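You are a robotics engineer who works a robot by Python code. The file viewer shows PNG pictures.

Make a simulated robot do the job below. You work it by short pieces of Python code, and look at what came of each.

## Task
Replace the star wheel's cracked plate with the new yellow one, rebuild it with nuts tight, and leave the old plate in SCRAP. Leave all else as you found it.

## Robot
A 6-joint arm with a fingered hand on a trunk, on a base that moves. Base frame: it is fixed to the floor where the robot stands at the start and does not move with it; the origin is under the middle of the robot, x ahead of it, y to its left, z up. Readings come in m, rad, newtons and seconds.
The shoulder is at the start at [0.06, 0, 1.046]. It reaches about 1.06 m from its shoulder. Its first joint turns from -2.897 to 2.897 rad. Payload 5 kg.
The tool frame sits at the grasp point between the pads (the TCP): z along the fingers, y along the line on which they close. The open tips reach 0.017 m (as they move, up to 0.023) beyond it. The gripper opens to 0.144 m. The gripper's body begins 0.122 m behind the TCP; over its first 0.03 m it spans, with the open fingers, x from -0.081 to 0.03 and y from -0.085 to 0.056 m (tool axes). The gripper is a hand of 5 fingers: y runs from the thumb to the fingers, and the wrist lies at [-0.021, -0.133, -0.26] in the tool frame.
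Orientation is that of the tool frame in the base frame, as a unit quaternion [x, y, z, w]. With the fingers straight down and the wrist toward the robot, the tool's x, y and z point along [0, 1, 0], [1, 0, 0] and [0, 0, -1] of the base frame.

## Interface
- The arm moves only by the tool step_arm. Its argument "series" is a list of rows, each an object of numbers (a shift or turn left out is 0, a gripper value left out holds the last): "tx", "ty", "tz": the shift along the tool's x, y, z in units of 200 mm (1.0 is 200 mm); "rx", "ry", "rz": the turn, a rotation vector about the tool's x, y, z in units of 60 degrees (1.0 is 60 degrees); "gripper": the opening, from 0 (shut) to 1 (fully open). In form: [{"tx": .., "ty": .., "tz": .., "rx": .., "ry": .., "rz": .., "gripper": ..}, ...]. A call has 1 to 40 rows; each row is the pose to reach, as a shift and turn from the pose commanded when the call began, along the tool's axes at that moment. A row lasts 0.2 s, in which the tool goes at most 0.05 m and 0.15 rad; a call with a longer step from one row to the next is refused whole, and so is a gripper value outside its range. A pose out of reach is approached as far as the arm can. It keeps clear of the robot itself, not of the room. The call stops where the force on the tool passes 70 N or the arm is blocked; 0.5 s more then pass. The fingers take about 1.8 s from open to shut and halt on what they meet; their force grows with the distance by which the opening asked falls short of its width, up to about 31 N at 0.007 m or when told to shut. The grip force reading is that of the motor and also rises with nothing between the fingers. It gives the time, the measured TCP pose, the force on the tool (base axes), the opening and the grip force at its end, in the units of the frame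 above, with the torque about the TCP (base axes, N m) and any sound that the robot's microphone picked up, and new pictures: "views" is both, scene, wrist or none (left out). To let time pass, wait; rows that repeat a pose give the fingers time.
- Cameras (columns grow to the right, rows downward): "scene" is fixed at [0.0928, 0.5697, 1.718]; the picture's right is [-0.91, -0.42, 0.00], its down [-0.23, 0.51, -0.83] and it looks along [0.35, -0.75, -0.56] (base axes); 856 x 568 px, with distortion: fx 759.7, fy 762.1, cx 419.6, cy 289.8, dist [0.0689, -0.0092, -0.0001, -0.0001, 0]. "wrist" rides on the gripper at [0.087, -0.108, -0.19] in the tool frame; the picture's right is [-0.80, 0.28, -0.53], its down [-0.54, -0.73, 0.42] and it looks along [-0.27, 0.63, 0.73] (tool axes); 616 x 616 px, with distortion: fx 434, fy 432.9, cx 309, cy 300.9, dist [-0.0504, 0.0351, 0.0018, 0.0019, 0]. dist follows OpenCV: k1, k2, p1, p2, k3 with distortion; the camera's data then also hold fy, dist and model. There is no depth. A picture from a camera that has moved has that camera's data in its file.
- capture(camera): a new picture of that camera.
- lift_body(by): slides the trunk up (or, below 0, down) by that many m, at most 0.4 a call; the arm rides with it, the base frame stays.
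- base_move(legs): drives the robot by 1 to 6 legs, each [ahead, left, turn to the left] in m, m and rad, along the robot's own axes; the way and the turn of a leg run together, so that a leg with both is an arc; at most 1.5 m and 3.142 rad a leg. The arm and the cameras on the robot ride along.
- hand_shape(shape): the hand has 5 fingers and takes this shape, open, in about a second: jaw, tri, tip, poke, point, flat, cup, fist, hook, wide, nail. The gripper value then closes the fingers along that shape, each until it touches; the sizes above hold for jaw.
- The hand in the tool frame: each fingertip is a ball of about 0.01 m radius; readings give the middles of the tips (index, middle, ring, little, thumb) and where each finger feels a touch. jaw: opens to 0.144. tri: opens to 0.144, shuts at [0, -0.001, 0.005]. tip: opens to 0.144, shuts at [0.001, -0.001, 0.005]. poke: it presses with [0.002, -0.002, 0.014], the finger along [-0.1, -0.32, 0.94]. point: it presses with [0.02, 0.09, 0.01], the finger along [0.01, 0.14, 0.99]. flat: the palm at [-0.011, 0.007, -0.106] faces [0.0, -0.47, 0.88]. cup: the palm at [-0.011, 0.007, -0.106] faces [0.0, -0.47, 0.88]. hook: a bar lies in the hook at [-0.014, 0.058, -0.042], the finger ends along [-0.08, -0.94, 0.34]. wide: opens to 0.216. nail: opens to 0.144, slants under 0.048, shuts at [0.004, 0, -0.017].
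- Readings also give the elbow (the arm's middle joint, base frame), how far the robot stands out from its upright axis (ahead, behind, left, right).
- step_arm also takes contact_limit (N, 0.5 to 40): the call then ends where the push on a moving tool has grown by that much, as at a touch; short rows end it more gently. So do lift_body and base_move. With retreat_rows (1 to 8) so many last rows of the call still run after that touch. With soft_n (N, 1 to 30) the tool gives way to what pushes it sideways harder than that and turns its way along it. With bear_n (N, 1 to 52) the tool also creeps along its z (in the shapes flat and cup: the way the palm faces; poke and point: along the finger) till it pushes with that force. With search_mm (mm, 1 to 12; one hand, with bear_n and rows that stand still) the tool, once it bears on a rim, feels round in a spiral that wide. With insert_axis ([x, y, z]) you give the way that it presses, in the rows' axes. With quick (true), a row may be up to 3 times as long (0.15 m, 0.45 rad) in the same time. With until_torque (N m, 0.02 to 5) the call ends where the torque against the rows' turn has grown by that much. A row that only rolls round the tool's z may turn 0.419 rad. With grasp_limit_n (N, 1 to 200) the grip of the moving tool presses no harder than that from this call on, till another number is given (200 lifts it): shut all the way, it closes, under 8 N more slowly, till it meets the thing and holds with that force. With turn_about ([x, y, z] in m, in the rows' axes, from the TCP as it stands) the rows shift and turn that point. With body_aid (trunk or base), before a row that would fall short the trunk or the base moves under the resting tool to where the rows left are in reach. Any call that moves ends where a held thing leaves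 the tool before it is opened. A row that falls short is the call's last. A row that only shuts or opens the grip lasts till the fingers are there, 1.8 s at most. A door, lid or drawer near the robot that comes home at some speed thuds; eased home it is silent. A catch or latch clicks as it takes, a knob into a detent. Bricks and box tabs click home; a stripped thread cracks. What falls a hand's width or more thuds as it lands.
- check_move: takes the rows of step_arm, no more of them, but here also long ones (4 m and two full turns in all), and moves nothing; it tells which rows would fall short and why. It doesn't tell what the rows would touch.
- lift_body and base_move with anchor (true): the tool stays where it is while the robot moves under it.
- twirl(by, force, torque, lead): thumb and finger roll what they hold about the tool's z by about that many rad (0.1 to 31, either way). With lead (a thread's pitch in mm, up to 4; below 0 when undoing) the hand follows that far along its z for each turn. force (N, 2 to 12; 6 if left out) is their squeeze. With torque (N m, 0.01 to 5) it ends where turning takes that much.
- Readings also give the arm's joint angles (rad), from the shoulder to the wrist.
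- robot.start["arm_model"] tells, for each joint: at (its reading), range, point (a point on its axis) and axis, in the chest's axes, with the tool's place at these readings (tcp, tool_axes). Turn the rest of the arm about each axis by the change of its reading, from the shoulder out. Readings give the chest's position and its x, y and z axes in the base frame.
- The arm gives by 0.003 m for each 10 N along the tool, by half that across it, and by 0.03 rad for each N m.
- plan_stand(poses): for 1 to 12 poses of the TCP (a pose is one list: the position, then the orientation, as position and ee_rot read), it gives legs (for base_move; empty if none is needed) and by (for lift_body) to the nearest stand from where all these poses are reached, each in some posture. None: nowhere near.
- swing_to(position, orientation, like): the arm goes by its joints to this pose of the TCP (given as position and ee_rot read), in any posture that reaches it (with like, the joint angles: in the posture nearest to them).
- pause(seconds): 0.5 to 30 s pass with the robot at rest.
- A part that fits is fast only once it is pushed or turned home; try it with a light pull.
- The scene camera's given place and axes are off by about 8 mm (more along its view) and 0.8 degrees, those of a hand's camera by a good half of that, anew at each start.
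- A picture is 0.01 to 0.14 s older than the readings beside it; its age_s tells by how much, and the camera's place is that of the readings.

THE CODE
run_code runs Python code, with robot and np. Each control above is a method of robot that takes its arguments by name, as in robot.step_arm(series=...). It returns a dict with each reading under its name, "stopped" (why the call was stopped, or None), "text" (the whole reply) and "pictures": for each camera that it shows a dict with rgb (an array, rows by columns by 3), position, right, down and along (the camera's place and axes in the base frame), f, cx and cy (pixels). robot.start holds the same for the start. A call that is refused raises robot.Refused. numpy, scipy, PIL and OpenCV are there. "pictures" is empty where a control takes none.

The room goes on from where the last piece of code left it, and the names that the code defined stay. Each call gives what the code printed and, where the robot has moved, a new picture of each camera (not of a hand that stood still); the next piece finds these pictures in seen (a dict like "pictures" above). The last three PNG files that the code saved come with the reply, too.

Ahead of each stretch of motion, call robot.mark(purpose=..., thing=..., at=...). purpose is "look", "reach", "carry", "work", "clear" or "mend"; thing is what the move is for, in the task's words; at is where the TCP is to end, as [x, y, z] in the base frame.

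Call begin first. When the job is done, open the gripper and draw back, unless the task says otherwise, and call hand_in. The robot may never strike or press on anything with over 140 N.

Request:
begin()

```text
The code runs in /workdir/runs/start0.
clock: 0.0
position: [0.1127, -0.4649, 1.0359]
ee_rot: [0.707, 0.707, 0.0, 0.0]
ft_force: [-0.3, 1.0, 0.9]
wrist_torque: [0.02, -0.01, -0.01]
opening: 0.1438
grip_force: 0.0
shape: jaw
fingertips: [[0.0082, 0.0812, 0.0045], [-0.0159, 0.0821, 0.0061], [-0.0385, 0.0824, -0.0002], [-0.0611, 0.0801, -0.026], [0.0002, -0.0832, 0.0026]]
joint angles: [1.737, 0.145, 0.0, 1.754, 0.134, 1.688, -2.41]
elbow: [0.0448, -0.0889, 1.3928]
trunk travel left (down, up): [-0.455, 0.135]
robot x, y, heading: [0.0014, -0.0006, -0.002]
stands out: [0.319, 0.319, 0.319, 0.552]
chest position: [-0.0002, 0.0002, 1.0452]
chest axes: [[1.0, 0.0, 0.0005], [0.0, 1.0, 0.0009], [-0.0005, -0.0009, 1.0]]
at 0 s; pictures: scene, wrist
```

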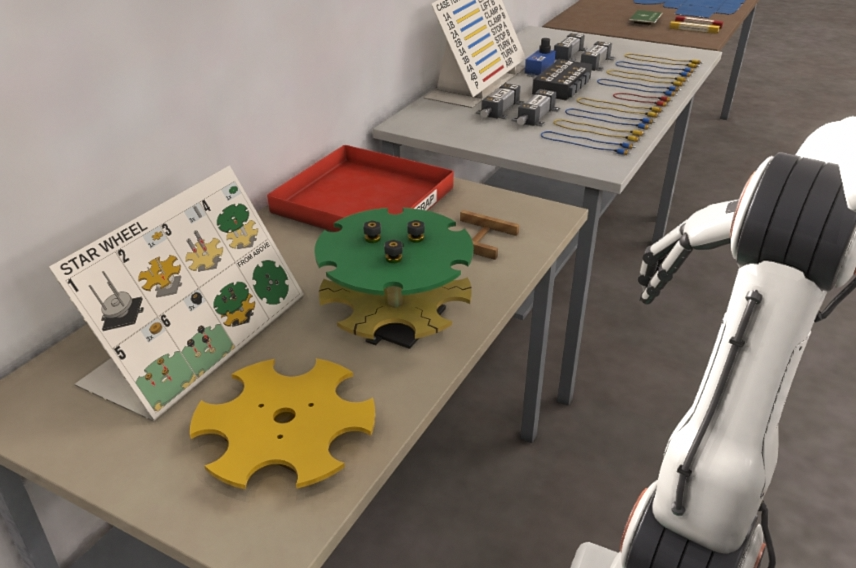

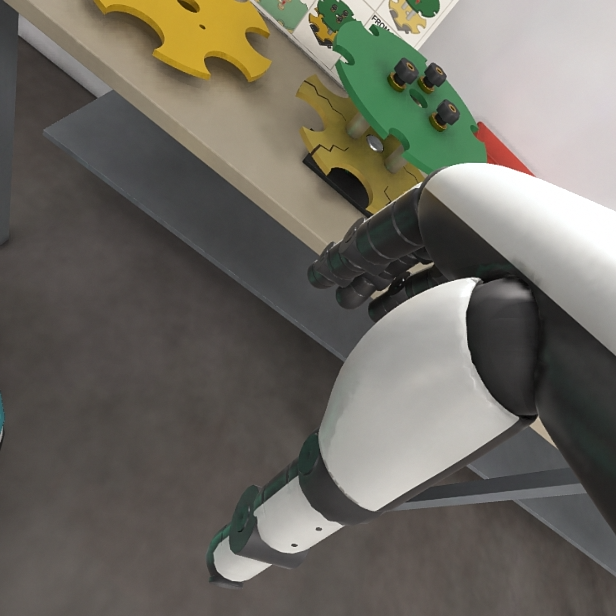

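```python
import cv2, os
from PIL import Image
print(robot.start.keys())
print(robot.start['arm_model'])
p=robot.start['pictures']
for k in p: print(k,{a:b for a,b in p[k].items() if a!='rgb'})
def crop(pic,x0,y0,x1,y1,s,name):
    im=pic['rgb'] if isinstance(pic,dict) else pic
    c=cv2.resize(im[y0:y1,x0:x1],None,fx=s,fy=s,interpolation=cv2.INTER_CUBIC)
    Image.fromarray(c).save(name)
crop(p['scene'],40,155,320,430,4,'a.png')
crop(p['scene'],250,130,540,370,4,'b.png')
crop(p['wrist'],250,0,550,240,4,'c.png')
print(os.getcwd())
```

```text
dict_keys(['stopped', 'text', 'clock', 'position', 'ee_rot', 'ft_force', 'wrist_torque', 'opening', 'grip_force', 'shape', 'fingertips', 'joint angles', 'elbow', 'trunk travel left (down, up)', 'robot x, y, heading', 'stands out', 'chest position', 'chest axes', 'pictures', 'arm_model'])
{'at': [1.73608, 0.14434, 0.0, 1.75371, 0.13352, 1.68721, -2.41082], 'range': [[-2.86234, 2.86234], [-1.46608, 2.05949], [0.0, 0.0], [0.03491, 2.56563], [-2.86234, 2.86234], [-2.86234, 2.86234], [-3.00197, 3.00197]], 'point': [[0.0604, 0.0008, -0.1714], [0.0605, 0.0009, 0.0002], [0.058, -0.0141, 0.1052], [0.0459, -0.0872, 0.3447], [0.0234, -0.2223, 0.3397], [-0.0201, -0.4829, 0.2502], [0.022, -0.483, 0.1943]], 'axis': [[-0.0005, -0.0009, -1.0], [0.9864, -0.1645, -0.0003], [0.0, 0.0, 0.0], [0.9864, -0.1645, -0.0003], [-0.1559, -0.9343, -0.3206], [0.7625, -0.6449, -0.0514], [0.6014, -0.0008, -0.799]], 'slides': [False, False, False, False, False, False, False], 'tcp': [0.1131, -0.4618, -0.01], 'tool_axes': [[0.0001, 1.0, -0.0009], [1.0, -0.0001, -0.0005], [-0.0005, -0.0009, -1.0]]}
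scene {'position': array([0.0928, 0.5697, 1.718 ]), 'right': array([-0.9083, -0.4183,  0.    ]), 'down': array([-0.2335,  0.5069, -0.8298]), 'along': array([ 0.3471, -0.7537, -0.5581]), 'f': 759.7, 'cx': 419.6, 'cy': 289.8, 'fy': 762.1, 'dist': array([ 0.0689, -0.0092, -0.0001, -0.0001,  0.    ]), 'model': 'radial', 'age_s': 0.037}
wrist {'position': array([ 0.0033, -0.3771,  1.2258]), 'right': array([ 0.283 , -0.7965,  0.5343]), 'down': array([-0.7252, -0.5422, -0.4242]), 'along': array([ 0.6276, -0.2676, -0.7311]), 'f': 434.0, 'cx': 309.0, 'cy': 300.9, 'fy': 432.9, 'dist': array([-0.0504,  0.0351,  0.0018,  0.0019,  0.    ]), 'model': 'radial', 'age_s': 0.022}
/workdir/runs/start0
at 0 s; pictures: a.png, b.png, c.png
```

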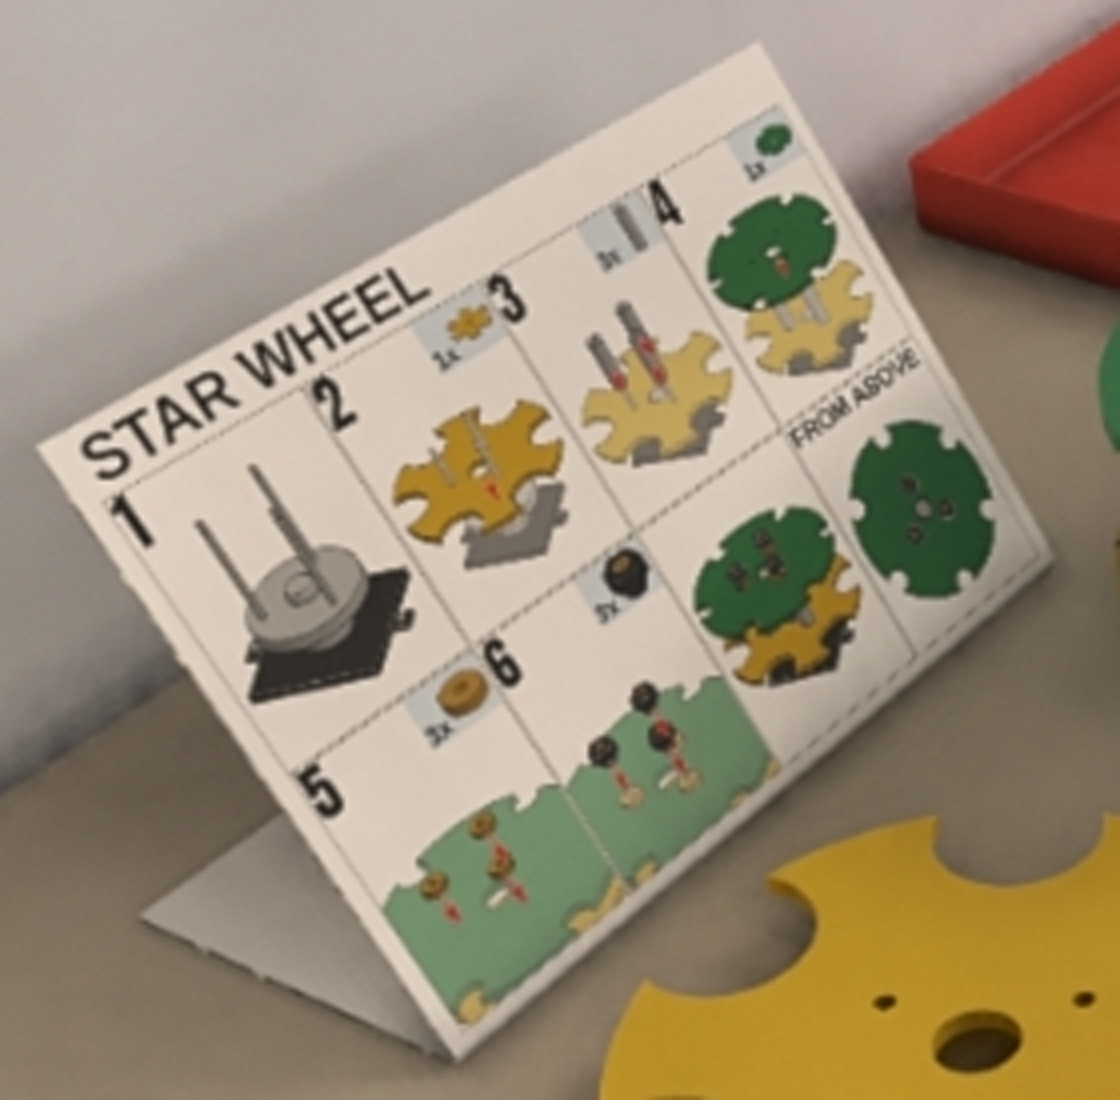

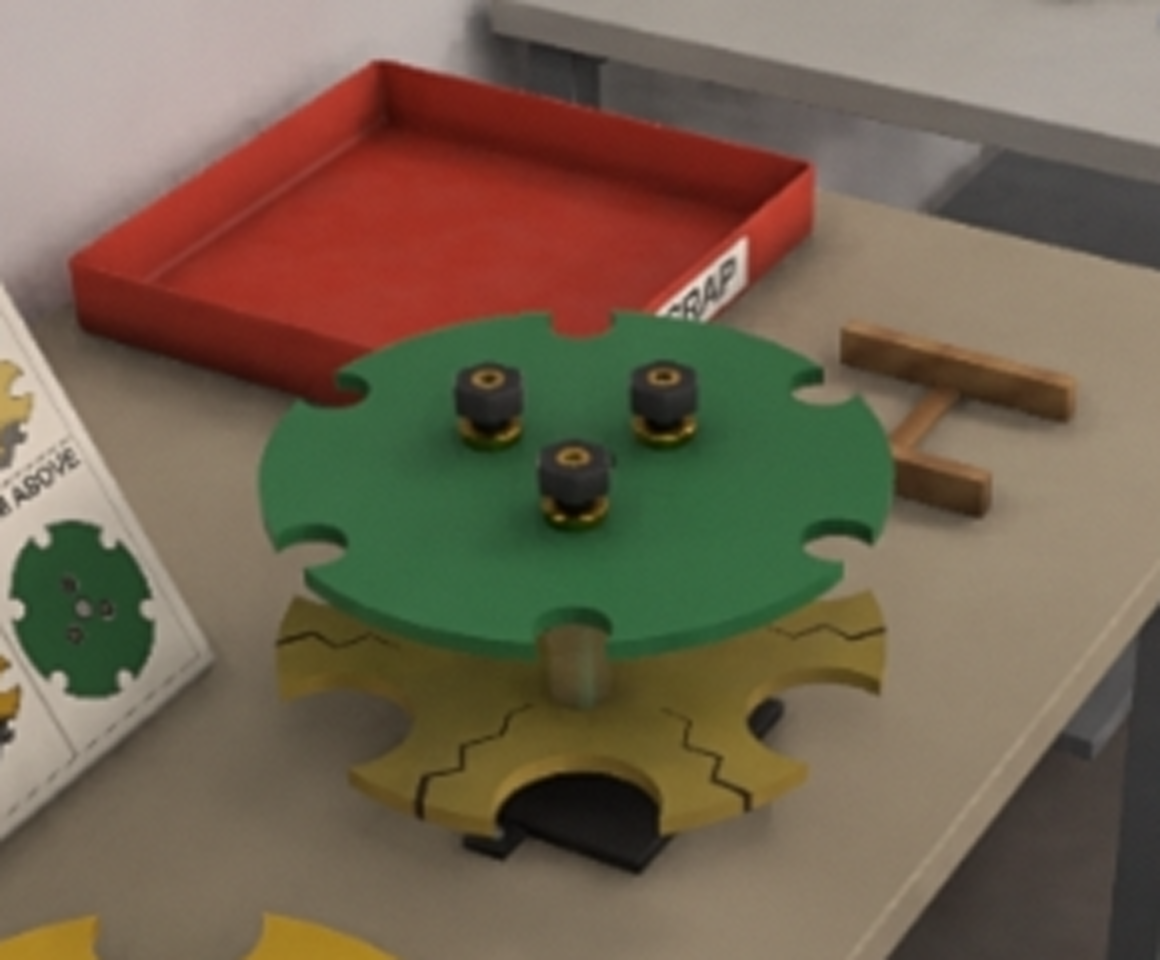

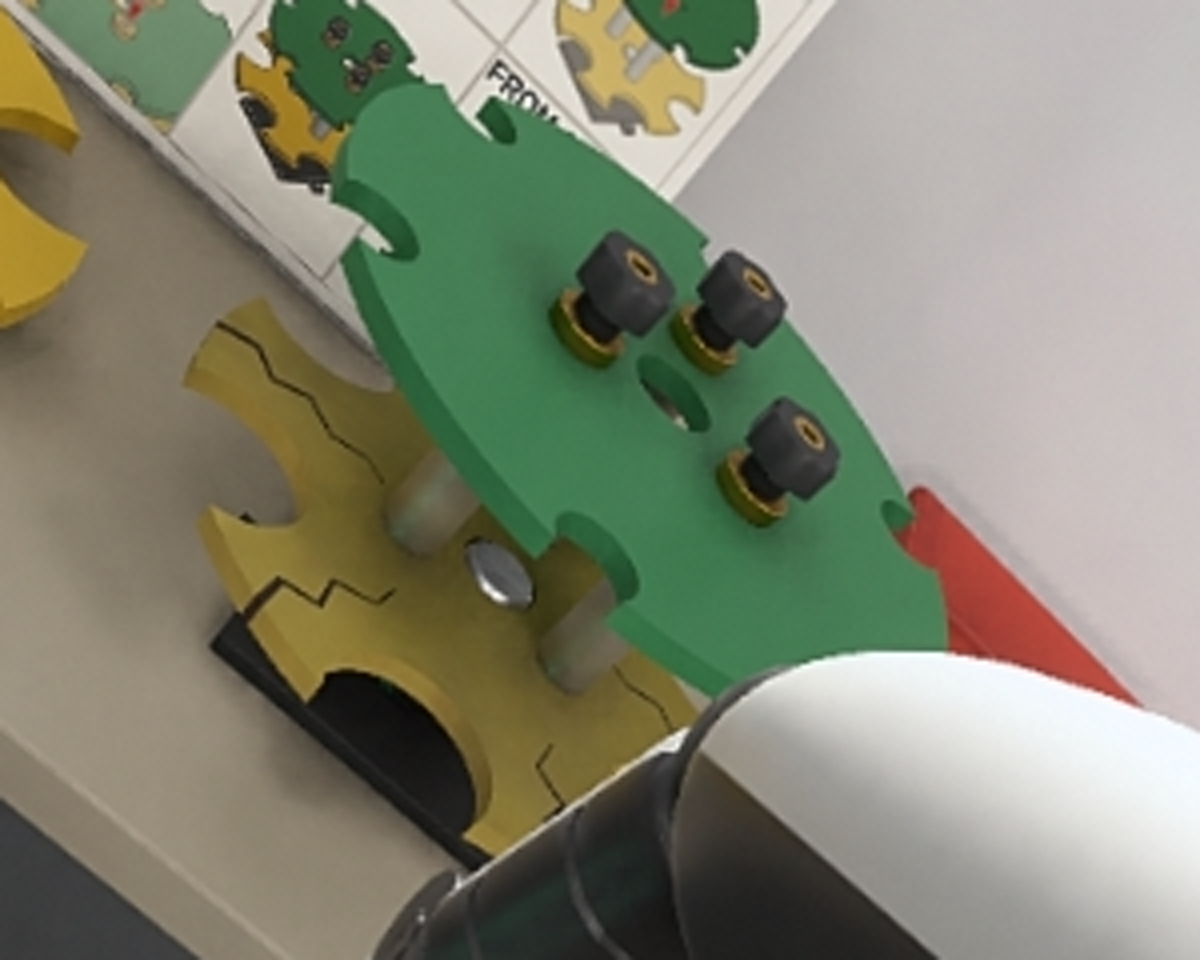

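```python
from scipy.spatial.transform import Rotation as Rot
from scipy.optimize import least_squares
np.set_printoptions(precision=4,suppress=True,linewidth=160)
def K(c): return np.array([[c['f'],0,c['cx']],[0,c['fy'],c['cy']],[0,0,1.]])
def CR(c): return np.array([c['right'],c['down'],c['along']],float)
def ray(c,uv):
    n=cv2.undistortPoints(np.array([[uv]],float),K(c),np.array(c['dist'],float))[0,0]
    d=CR(c).T@np.array([n[0],n[1],1.]); return np.array(c['position'],float),d/np.linalg.norm(d)
def proj(c,P):
    P=np.atleast_2d(np.array(P,float)); q=(P-c['position'])@CR(c).T
    uv,_=cv2.projectPoints(q.reshape(-1,1,3),np.zeros(3),np.zeros(3),K(c),np.array(c['dist'],float))
    return uv.reshape(-1,2)
def onz(c,uv,z):
    o,d=ray(c,uv); return o+d*(z-o[2])/d[2]
def tri(*obs):
    A=np.zeros((3,3));b=np.zeros(3);rs=[]
    for c,uv in obs:
        o,d=ray(c,uv);M=np.eye(3)-np.outer(d,d);A+=M;b+=M@o;rs.append((o,M))
    P=np.linalg.solve(A,b); return P,[round(float(np.linalg.norm(M@(P-o))),4) for o,M in rs]
def uc(x,y,x0,y0,s): return ((x+.5)/s-.5+x0,(y+.5)/s-.5+y0)
S0=p['scene'];W0=p['wrist']
sn=[uc(489,378,250,130,4),uc(663,377,250,130,4),uc(574,457,250,130,4)]
wn=[uc(757,282,250,0,4),uc(810,434,250,0,4),uc(641,266,250,0,4)]
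for a,b in zip(sn,wn): print(tri((S0,a),(W0,b)))
crop(S0,170,335,400,510,5,'a.png')
crop(W0,60,0,330,130,4,'b.png')
crop(S0,340,200,450,330,9,'c.png')
```

```text
(array([ 0.6898, -0.5143,  1.0235]), [0.0089, 0.0089])
(array([ 0.6171, -0.5494,  1.023 ]), [0.0091, 0.0091])
(array([ 0.6229, -0.469 ,  1.0229]), [0.0081, 0.0081])
at 0 s; pictures: a.png, b.png, c.png
```

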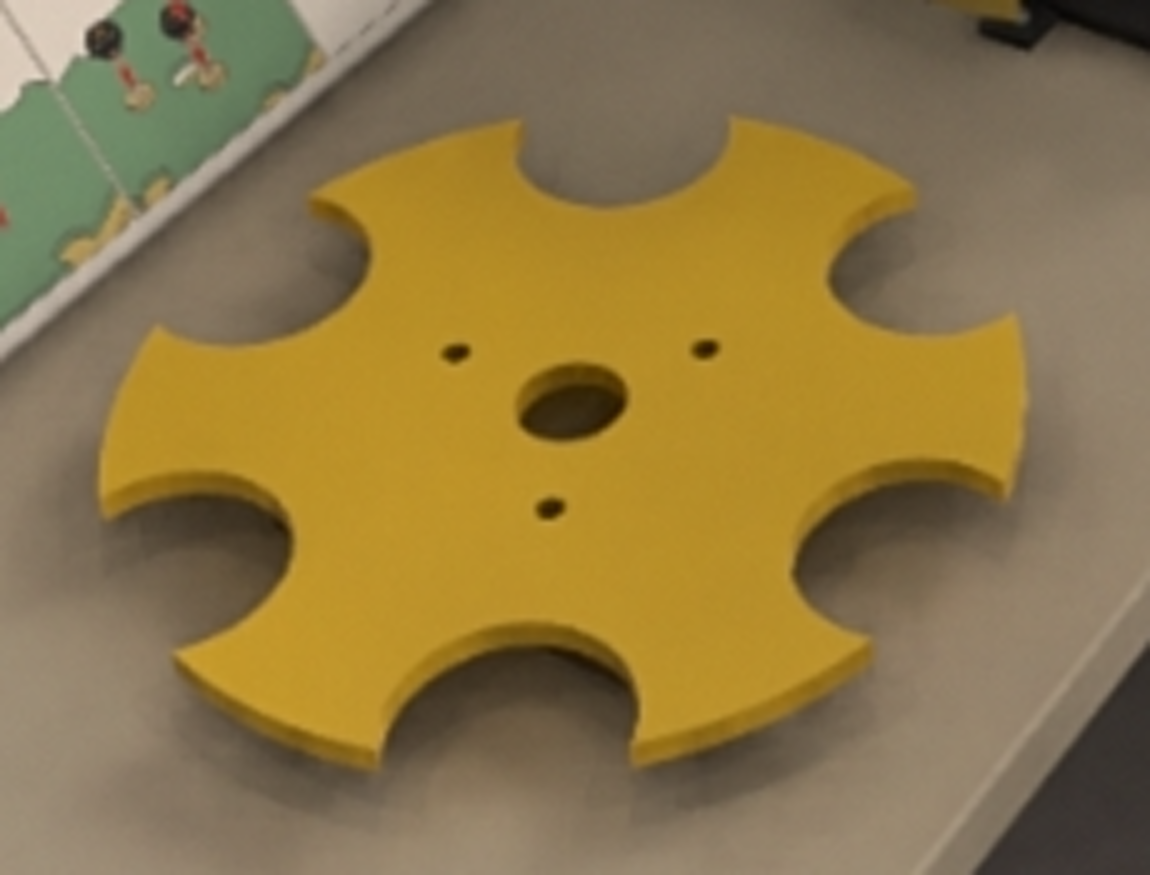

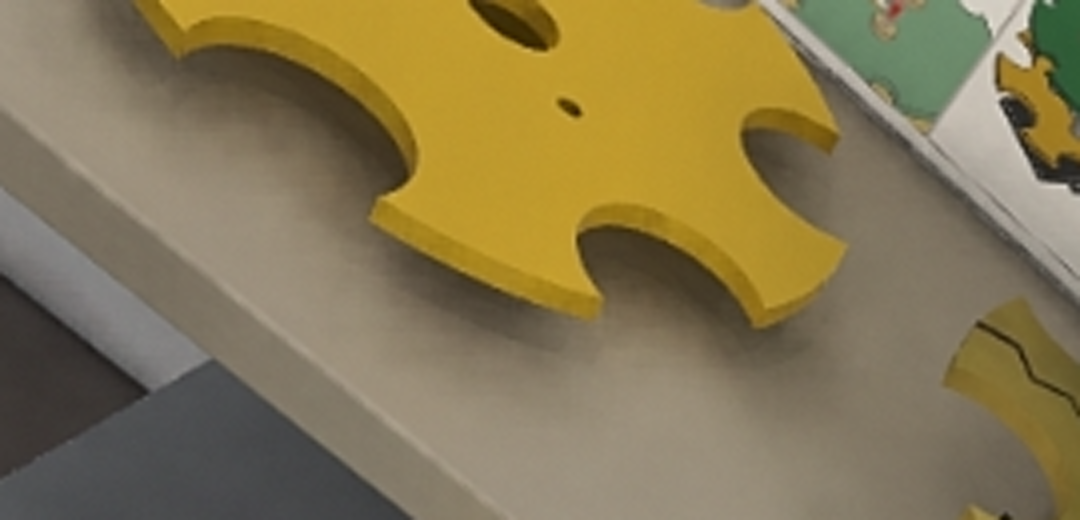

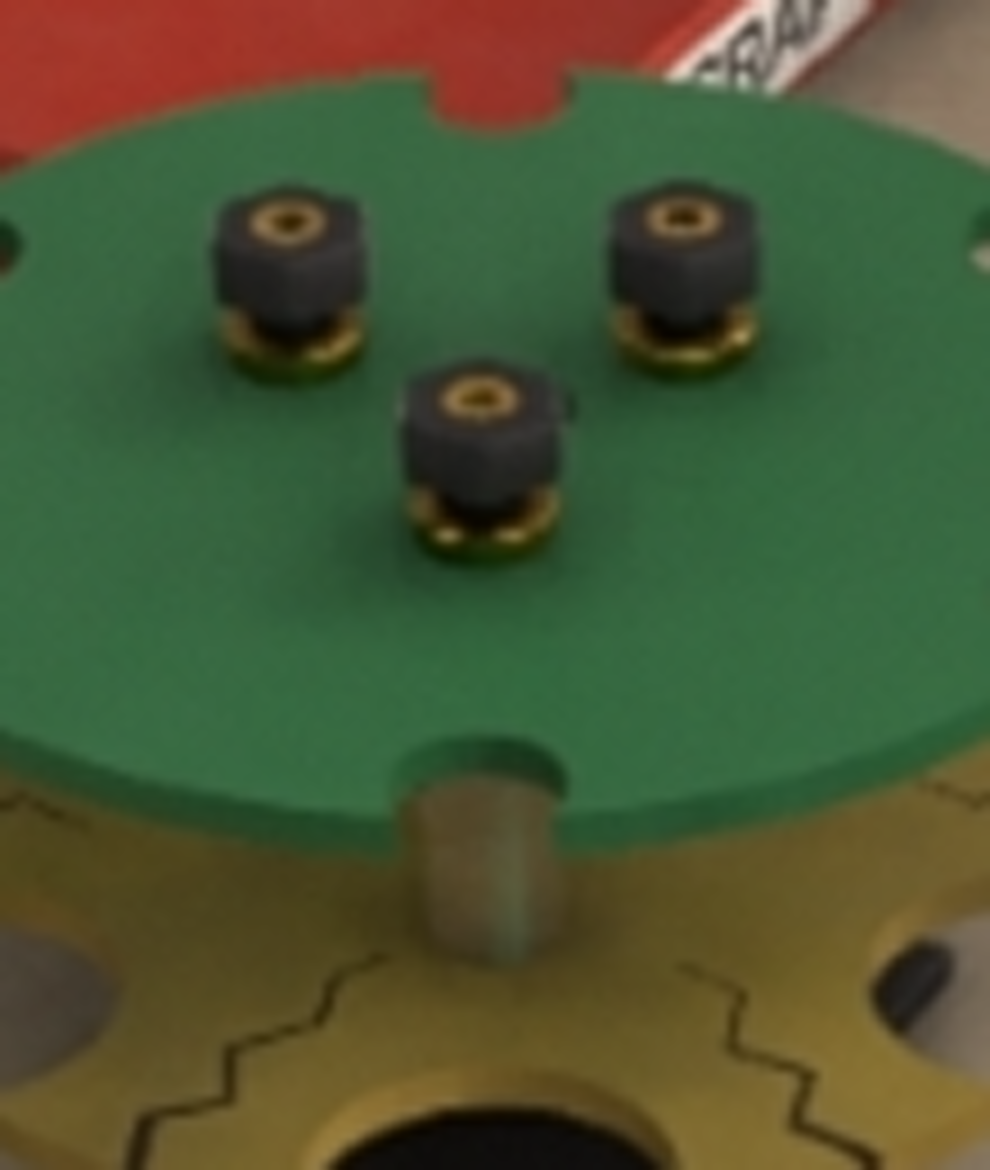

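```python
ys={'h1':(456,353),'h2':(705,349),'h3':(550,508),'c':(572,402),'t0':(521,119),'t1':(731,117),'t2':(915,188),'t3':(1015,314),'t4':(1006,478),'t5':(871,638),'t6':(633,742),'t7':(378,748),'t8':(175,655),'t9':(103,497),'t10':(157,326),'t11':(310,196)}
ys={k:uc(*v,170,335,5) for k,v in ys.items()}
yw={'h2':(569,107),'t11':(837,134),'t0':(846,245),'t1':(757,310),'t2':(601,298),'t3':(375,201),'t4':(180,33)}
yw={k:uc(*v,60,0,4) for k,v in yw.items()}
for k in yw: print(k,tri((S0,ys[k]),(W0,yw[k])))
yw2={'h2':(569,107),'t0':(837,134),'t1':(846,245),'t2':(757,310),'t3':(601,298),'t4':(375,201),'t5':(180,33)}
yw2={k:uc(*v,60,0,4) for k,v in yw2.items()}
for k in yw2: print(k,tri((S0,ys[k]),(W0,yw2[k])))
crop(S0,0,0,856,568,2,'a.png')
crop(W0,0,0,616,616,2,'b.png')
```

```text
h2 (array([ 0.6437, -0.2017,  0.8609]), [0.0042, 0.0042])
t11 (array([ 0.8507, -0.2576,  0.8145]), [0.0008, 0.0008])
t0 (array([ 0.783 , -0.2999,  0.8247]), [0.0147, 0.0147])
t1 (array([ 0.686 , -0.2985,  0.8439]), [0.0276, 0.0276])
t2 (array([ 0.5888, -0.2641,  0.8699]), [0.0295, 0.0295])
t3 (array([ 0.519 , -0.2061,  0.8912]), [0.0272, 0.0272])
t4 (array([ 0.4942, -0.1444,  0.9002]), [0.0158, 0.0158])
h2 (array([ 0.6437, -0.2017,  0.8609]), [0.0042, 0.0042])
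t0 (array([ 0.7626, -0.2727,  0.8625]), [0.006, 0.006])
t1 (array([ 0.6964, -0.3052,  0.8618]), [0.0059, 0.0059])
t2 (array([ 0.6179, -0.298 ,  0.8619]), [0.0063, 0.0063])
t3 (array([ 0.5585, -0.2583,  0.8618]), [0.0041, 0.0041])
t4 (array([ 0.5257, -0.1905,  0.8606]), [0.0045, 0.0045])
t5 (array([ 0.5331, -0.1166,  0.8591]), [0.0033, 0.0033])
at 0 s; pictures: a.png, b.png
```

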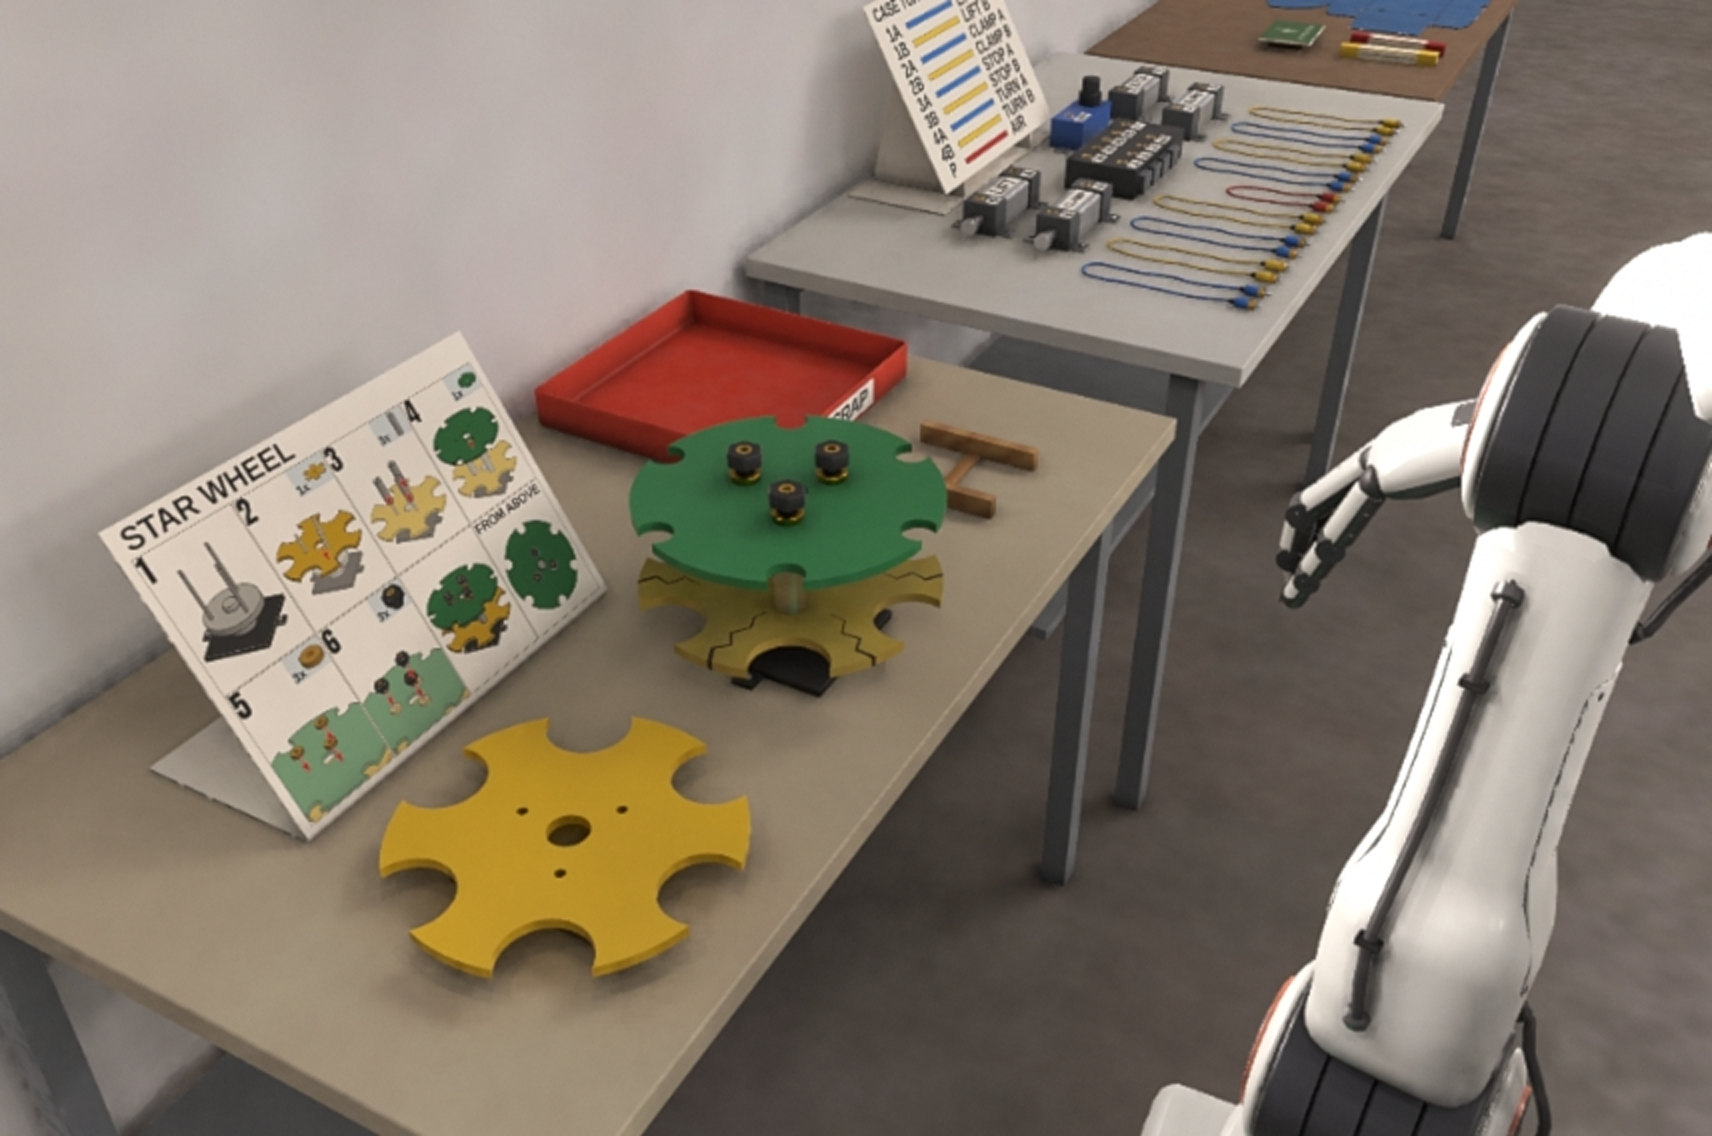

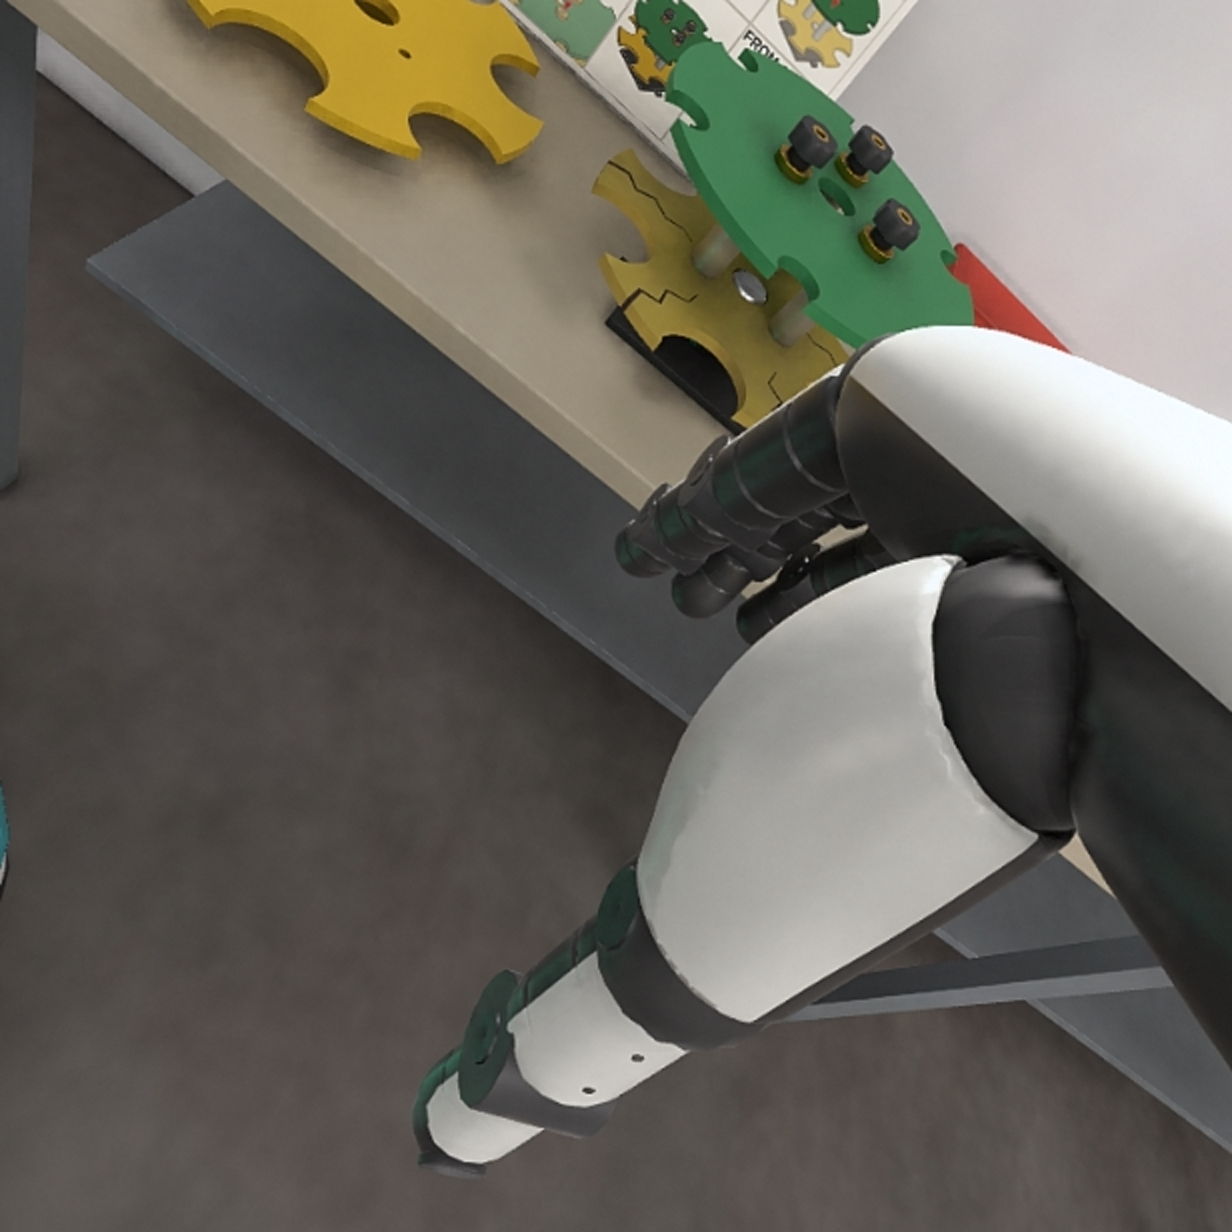

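```python
def ortho(c,z,x0,x1,y0,y1,res,name=None,grid=0.1):
    # top view: picture up=+x, right=-y
    xs=np.arange(x1,x0,-res);yy=np.arange(y1,y0,-res)
    X,Y=np.meshgrid(xs,yy,indexing='ij')
    P=np.stack([X,Y,np.full_like(X,z)],-1).reshape(-1,3)
    q=(P-c['position'])@CR(c).T
    a=q[:,0]/q[:,2];b=q[:,1]/q[:,2];k1,k2,p1,p2,k3=c['dist'];r2=a*a+b*b;f=1+k1*r2+k2*r2*r2
    u=c['f']*(a*f+2*p1*a*b+p2*(r2+2*a*a))+c['cx'];v=c['fy']*(b*f+p1*(r2+2*b*b)+2*p2*a*b)+c['cy']
    u[(q[:,2]<=0)|(r2>1.5)]=-10
    im=cv2.remap(c['rgb'],u.reshape(X.shape).astype(np.float32),v.reshape(X.shape).astype(np.float32),cv2.INTER_CUBIC)
    if grid:
        ov=im.copy()
        for g in np.arange(np.ceil(x0/grid)*grid,x1,grid):
            r=int(round((x1-g)/res));cv2.line(ov,(0,r),(im.shape[1],r),(0,255,255),1);cv2.putText(im,'%.3f'%g,(2,r-2),0,.4,(0,0,255),1);cv2.putText(ov,'%.3f'%g,(2,r-2),0,.4,(0,0,255),1)
        for g in np.arange(np.ceil(y0/grid)*grid,y1,grid):
            r=int(round((y1-g)/res));cv2.line(ov,(r,0),(r,im.shape[0]),(0,255,255),1);cv2.putText(im,'%.3f'%g,(r+2,12),0,.4,(0,0,255),1);cv2.putText(ov,'%.3f'%g,(r+2,12),0,.4,(0,0,255),1)
        im=cv2.addWeighted(im,.7,ov,.3,0)
    if name: Image.fromarray(im).save(name)
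    return im
ortho(S0,0.83,0.3,1.2,-1.4,0.2,0.001,'a.png')
for k in ys: print(k,onz(S0,ys[k],0.861))
for nm,uv in dict(tc=(1175,421),tl=(620,1135),r1=(921,424),r2=(1036,449),r3=(993,500),tr1=(691,291),tr2=(907,342),tr3=(537,388)).items():
    print(nm,onz(S0,uc(*uv,0,0,2),0.83),onz(S0,uc(*uv,0,0,2),0.85),onz(S0,uc(*uv,0,0,2),0.875))
```

```text
h1 [ 0.7211 -0.1707  0.861 ]
h2 [ 0.6478 -0.2061  0.861 ]
h3 [ 0.6536 -0.1239  0.861 ]
c [ 0.6737 -0.1669  0.861 ]
t0 [ 0.7701 -0.2814  0.861 ]
t1 [ 0.7029 -0.3133  0.861 ]
t2 [ 0.6245 -0.3064  0.861 ]
t3 [ 0.5629 -0.2636  0.861 ]
t4 [ 0.5299 -0.1946  0.861 ]
t5 [ 0.5354 -0.1181  0.861 ]
t6 [ 0.5786 -0.0541  0.861 ]
t7 [ 0.6449 -0.0218  0.861 ]
t8 [ 0.7213 -0.0267  0.861 ]
t9 [ 0.7834 -0.0706  0.861 ]
t10 [ 0.8183 -0.1411  0.861 ]
t11 [ 0.8125 -0.216   0.861 ]
tc [ 0.416 -1.121  0.83 ] [ 0.4087 -1.0829  0.85  ] [ 0.3996 -1.0353  0.875 ]
tl [0.4999 0.0402 0.83  ] [0.4907 0.0521 0.85  ] [0.4792 0.067  0.875 ]
r1 [ 0.6979 -0.984   0.83  ] [ 0.6843 -0.949   0.85  ] [ 0.6672 -0.9053  0.875 ]
r2 [ 0.5488 -0.9828  0.83  ] [ 0.5385 -0.9479  0.85  ] [ 0.5257 -0.9042  0.875 ]
r3 [ 0.555  -0.8498  0.83  ] [ 0.5446 -0.8178  0.85  ] [ 0.5316 -0.7778  0.875 ]
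tr1 [ 1.1549 -1.2203  0.83  ] [ 1.131 -1.18   0.85 ] [ 1.1011 -1.1296  0.875 ]
tr2 [ 0.804  -1.1935  0.83  ] [ 0.788  -1.1538  0.85  ] [ 0.7679 -1.1041  0.875 ]
tr3 [ 1.1818 -0.8668  0.83  ] [ 1.1573 -0.8345  0.85  ] [ 1.1266 -0.7941  0.875 ]
at 0 s; pictures: a.png
```

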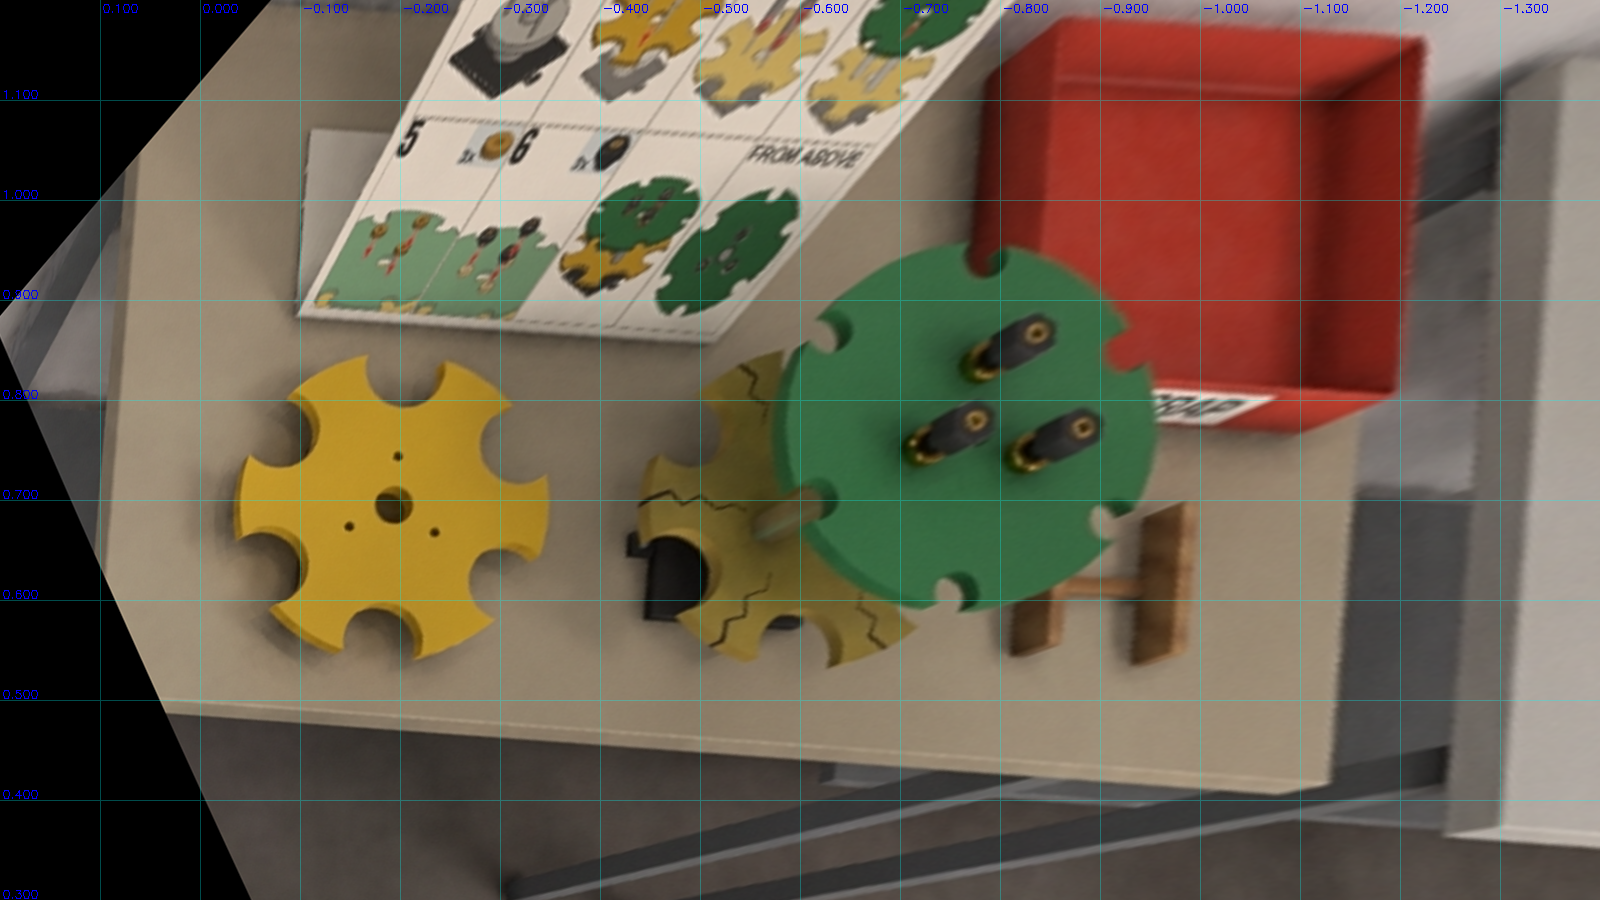

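```python
import time
st=robot.start
for k in ['position','ee_rot','ft_force','fingertips','joint angles','robot x, y, heading','chest position','chest axes']: print(k,repr(st[k]))
print([m for m in dir(robot) if not m.startswith('_')])
AM=st['arm_model']
q0=np.array(AM['at']);AP=np.array(AM['point']);AA=np.array(AM['axis']);RG=np.array(AM['range'])
def fk(q,pts=False):
    R=np.eye(3);t=np.zeros(3);PP=[]
    for i in range(7):
        PP.append(R@AP[i]+t)
        if i==2: continue
        a=AA[i]/np.linalg.norm(AA[i]);Ri=Rot.from_rotvec(a*(q[i]-q0[i])).as_matrix()
        t=t+R@(AP[i]-Ri@AP[i]);R=R@Ri
    out=(R@np.array(AM['tcp'])+t,R@np.array(AM['tool_axes']).T)
    return out+(np.array(PP),) if pts else out
idx=[0,1,3,4,5,6]
def ik(P,R,chest,qi,hd=0):
    Rz=Rot.from_euler('z',hd).as_matrix()
    Pc=Rz.T@(np.array(P)-chest);Rc=Rz.T@R
    def f(x):
        q=np.zeros(7);q[idx]=x;a,b=fk(q)
        return np.r_[a-Pc,0.3*Rot.from_matrix(b@Rc.T).as_rotvec()]
    s=least_squares(f,np.clip(np.array(qi)[idx],RG[idx,0]+1e-4,RG[idx,1]-1e-4),bounds=(RG[idx,0],RG[idx,1]))
    q=np.zeros(7);q[idx]=s.x;return q,np.linalg.norm(s.fun)
def Rdown(yaw=0,pitch=0,roll=0):
    # yaw about base z (deg); pitch: fingers swing from down to ahead; roll about the closing line
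    R0=np.array([[0,1,0],[1,0,0],[0,0,-1.]]).T
    return Rot.from_euler('z',yaw,degrees=True).as_matrix()@Rot.from_euler('y',-pitch,degrees=True).as_matrix()@R0@Rot.from_euler('y',roll,degrees=True).as_matrix()
print(Rdown(0,90))
q=q0.copy();q[[0,1,3,4,5,6]]=0;print(fk(q,True))
for base in [(0,0),(-0.1,-0.45),(-0.05,-0.4),(-0.15,-0.5)]:
    print(base);ch=np.array([*base,1.045])
    for nm,P,R in [('nut',(0.643,-0.511,1.01),Rdown(0)),('nut-30',(0.643,-0.511,1.01),Rdown(-30)),('parkA',(0.5,-0.3,0.84),Rdown(-30)),('parkB',(0.48,-0.68,0.84),Rdown(0)),('edge',(0.52,-0.5,0.89),Rdown(-4,80)),('edgeup',(0.52,-0.5,1.08),Rdown(-4,80)),('new',(0.55,-0.16,0.86),Rdown(-4,80)),('rest',(0.49,-0.86,0.86),Rdown(-4,80)),('scrap',(0.82,-0.94,0.88),Rdown(-4,60))]:
        q,e=ik(P,R,ch,[0.3,0.3,0,1.5,0.1,1.0,-1.5]);print('  ',nm,q,round(e,4))
```

```text
position [0.1127, -0.4649, 1.0359]
ee_rot [0.707, 0.707, 0.0, 0.0]
ft_force [-0.3, 1.0, 0.9]
fingertips [[0.0082, 0.0812, 0.0045], [-0.0159, 0.0821, 0.0061], [-0.0385, 0.0824, -0.0002], [-0.0611, 0.0801, -0.026], [0.0002, -0.0832, 0.0026]]
joint angles [1.737, 0.145, 0.0, 1.754, 0.134, 1.688, -2.41]
robot x, y, heading [0.0014, -0.0006, -0.002]
chest position [-0.0002, 0.0002, 1.0452]
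chest axes [[1.0, 0.0, 0.0005], [0.0, 1.0, 0.0009], [-0.0005, -0.0009, 1.0]]
['Refused', 'start']
[[ 0.  0.  1.]
 [ 1.  0.  0.]
 [ 0.  1. -0.]]
(array([0.1112, 0.0233, 1.0521]), array([[-0.0001, -0.7984,  0.6022],
       [ 1.    ,  0.0005,  0.0007],
       [-0.0009,  0.6022,  0.7984]]), array([[ 0.0604,  0.0008, -0.1714],
       [ 0.0605,  0.001 ,  0.0002],
       [ 0.0606,  0.001 ,  0.1063],
       [ 0.0999,  0.0013,  0.3539],
       [ 0.0608,  0.0014,  0.4853],
       [ 0.061 ,  0.0016,  0.7642],
       [ 0.061 ,  0.0017,  0.8342]]))
(0, 0)
   nut [ 0.8712  0.82    0.      0.8168  0.17    1.3163 -1.3845] 0.0
   nut-30 [ 0.7939  0.6309  0.      1.1267 -0.0021  0.8971 -0.623 ] 0.0
   parkA [ 0.6793  0.1893  0.      2.2407  0.8875  0.1368 -1.0767] 0.0
   parkB [ 1.184   1.2362  0.      0.4897  0.2234  1.4412 -1.7642] 0.0
   edge [ 1.2503  1.0805  0.      1.4255  1.36    1.9766 -3.002 ] 0.1014
   edgeup [ 1.2405  0.6359  0.      1.7502  1.4798  1.9423 -3.002 ] 0.0445
   new [ 0.8125  0.283   0.      2.4736  1.8122  1.5201 -3.002 ] 0.208
   rest [ 1.3841  1.7567  0.      0.2054  1.6785  1.5445 -2.5364] 0.1074
   scrap [ 1.037   1.6018  0.      0.2055  1.8359  0.7575 -2.309 ] 0.2371
(-0.1, -0.45)
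   nut [ 0.1511  0.3385  0.      1.5611 -0.0213  0.7052 -0.4348] 0.0
   nut-30 [ 0.0253  0.3413  0.      1.5571 -0.6715  0.8271  0.5498] 0.0
   parkA [-0.445   0.3121  0.      2.0658 -1.2047  0.7218  1.5957] 0.0
   parkB [ 0.5791  0.3204  0.      2.0549  0.9323  0.4527 -1.6077] 0.0
   edge [ 0.2017  0.8571  0.      2.3821  1.1463 -2.8623  1.2772] 0.0283
   edgeup [ 0.1907  0.2913  0.      2.5656  0.6708 -2.2108  0.8194] 0.0073
   new [-0.748   1.0835  0.      1.9295  1.8007 -2.5507  0.9242] 0.0
   rest [ 1.0775  1.0213  0.      1.5698  1.5023  1.8492 -3.002 ] 0.1315
   scrap [ 0.7147  1.5694  0.      0.372   1.9155  0.9356 -2.4948] 0.0
(-0.05, -0.4)
   nut [ 0.2616  0.232   0.      1.7045  0.1052  0.6899 -0.6244] 0.0
   nut-30 [ 0.1259  0.2147  0.      1.7267 -0.5942  0.7346  0.4664] 0.0
   parkA [-0.3847  0.1642  0.      2.2731 -1.2773  0.6466  1.6743] 0.0
   parkB [ 0.7328  0.3002  0.      2.0848  0.9246  0.5549 -1.7781] 0.0
   edge [ 0.4791  0.8169  0.      2.4671  0.8181 -2.8623  1.2145] 0.04
   edgeup [ 0.6243 -0.1438  0.      2.5656  2.0286  1.4425 -3.002 ] 0.1121
   new [-0.7421  1.0509  0.      2.1233  2.1232 -2.8623  1.3253] 0.0014
   rest [ 1.196   1.0871  0.      1.4717  1.3872  1.9341 -3.002 ] 0.1214
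   scrap [ 0.8091  1.5457  0.      0.4171  1.8242  1.0379 -2.4874] 0.0
(-0.15, -0.5)
   nut [ 0.056   0.4673  0.      1.3764 -0.1403  0.7591 -0.2861] 0.0
   nut-30 [-0.0592  0.4894  0.      1.3435 -0.7248  0.9397  0.5794] 0.0
   parkA [-0.4899  0.462   0.      1.8367 -1.1358  0.8058  1.495 ] 0.0
   parkB [ 0.4347  0.3636  0.      1.9903  0.8603  0.3669 -1.3755] 0.0
   edge [ 0.0081  0.9364  0.      2.2438  1.3602 -2.8623  1.3003] 0.0073
   edgeup [ 0.0088  0.334   0.      2.4603  0.7689 -2.094   0.6935] 0.0
   new [-0.7534  1.143   0.      1.7084  1.6004 -2.3229  0.6381] 0.0
   rest [ 0.9515  0.9822  0.      1.6249  1.6272  1.7713 -3.002 ] 0.1386
   scrap [ 0.6192  1.6561  0.      0.2055  1.9783  0.7855 -2.4348] 0.0047
at 0 s; pictures: none, as the robot has not moved
```

```python
def Rsup(yaw=0,down=0):
    return Rdown(yaw,90-down)@Rot.from_euler('z',180,degrees=True).as_matrix()
rng=np.random.default_rng(0)
def ikall(P,R,ch,n=25,hd=0):
    sols=[]
    for i in range(n):
        qi=rng.uniform(RG[:,0],RG[:,1]);qi[0]=np.clip(-np.arctan2(P[1]-ch[1],P[0]-ch[0]-.06)+hd,-2.8,2.8);qi[1]=.5;qi[3]=1.5
        q,e=ik(P,R,ch,qi,hd)
        if e<1e-4 and not any(np.abs(q-s).max()<.05 for s in sols): sols.append(q)
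    return sols
for base in [(-0.1,-0.45),(-0.03,-0.45)]:
    print(base);ch=np.array([*base,1.045])
    for nm,P,R in [('edge',(0.52,-0.5,0.89),Rsup(-4,10)),('edgeup',(0.52,-0.5,1.08),Rsup(-4,10)),('new',(0.55,-0.16,0.86),Rsup(-4,10)),('rest',(0.49,-0.86,0.86),Rsup(-4,10)),('scrap',(0.82,-0.94,0.88),Rsup(-4,30)),('scrapD',(0.88,-0.92,0.86),Rdown(-30,0)),('nut',(0.643,-0.511,1.01),Rdown(0))]:
        print('  ',nm,ikall(np.array(P),R,ch,12))
crop(S0,620,180,780,320,7,'a.png')
crop(W0,290,150,616,400,4,'b.png')
```

```text
(-0.1, -0.45)
   edge []
   edgeup []
   new [array([-0.7388,  0.4967,  0.    ,  1.9865, -1.5765,  0.6054, -1.2436]), array([-0.7386,  0.4967,  0.    ,  1.9866,  1.8745, -0.605 ,  2.208 ])]
   rest [array([0.8965, 0.4844, 0.    , 2.01  , 1.2695, 0.6175, 0.9076]), array([ 0.8962,  0.4844,  0.    ,  2.0099, -1.5558, -0.6171, -1.9176])]
   scrap []
   scrapD []
   nut [array([ 0.1511,  0.3385,  0.    ,  1.5611, -0.0213,  0.7052, -0.4348])]
(-0.03, -0.45)
   edge []
   edgeup []
   new [array([-0.8472,  0.4015,  0.    ,  2.1478, -1.6266,  0.6689, -1.1191]), array([-0.847 ,  0.4016,  0.    ,  2.1479,  1.8586, -0.6685,  2.3668])]
   rest [array([1.0217, 0.4067, 0.    , 2.1417, 1.2479, 0.6929, 0.7679]), array([ 1.0215,  0.4068,  0.    ,  2.1416, -1.5364, -0.6925, -2.0165])]
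   scrap []
   scrapD []
   nut [array([ 0.1728,  0.1501,  0.    ,  1.8081,  0.0348,  0.6419, -0.4731]), array([ 0.1727,  0.1501,  0.    ,  1.8084, -2.7775, -0.6414,  2.998 ])]
at 0 s; pictures: a.png, b.png
```

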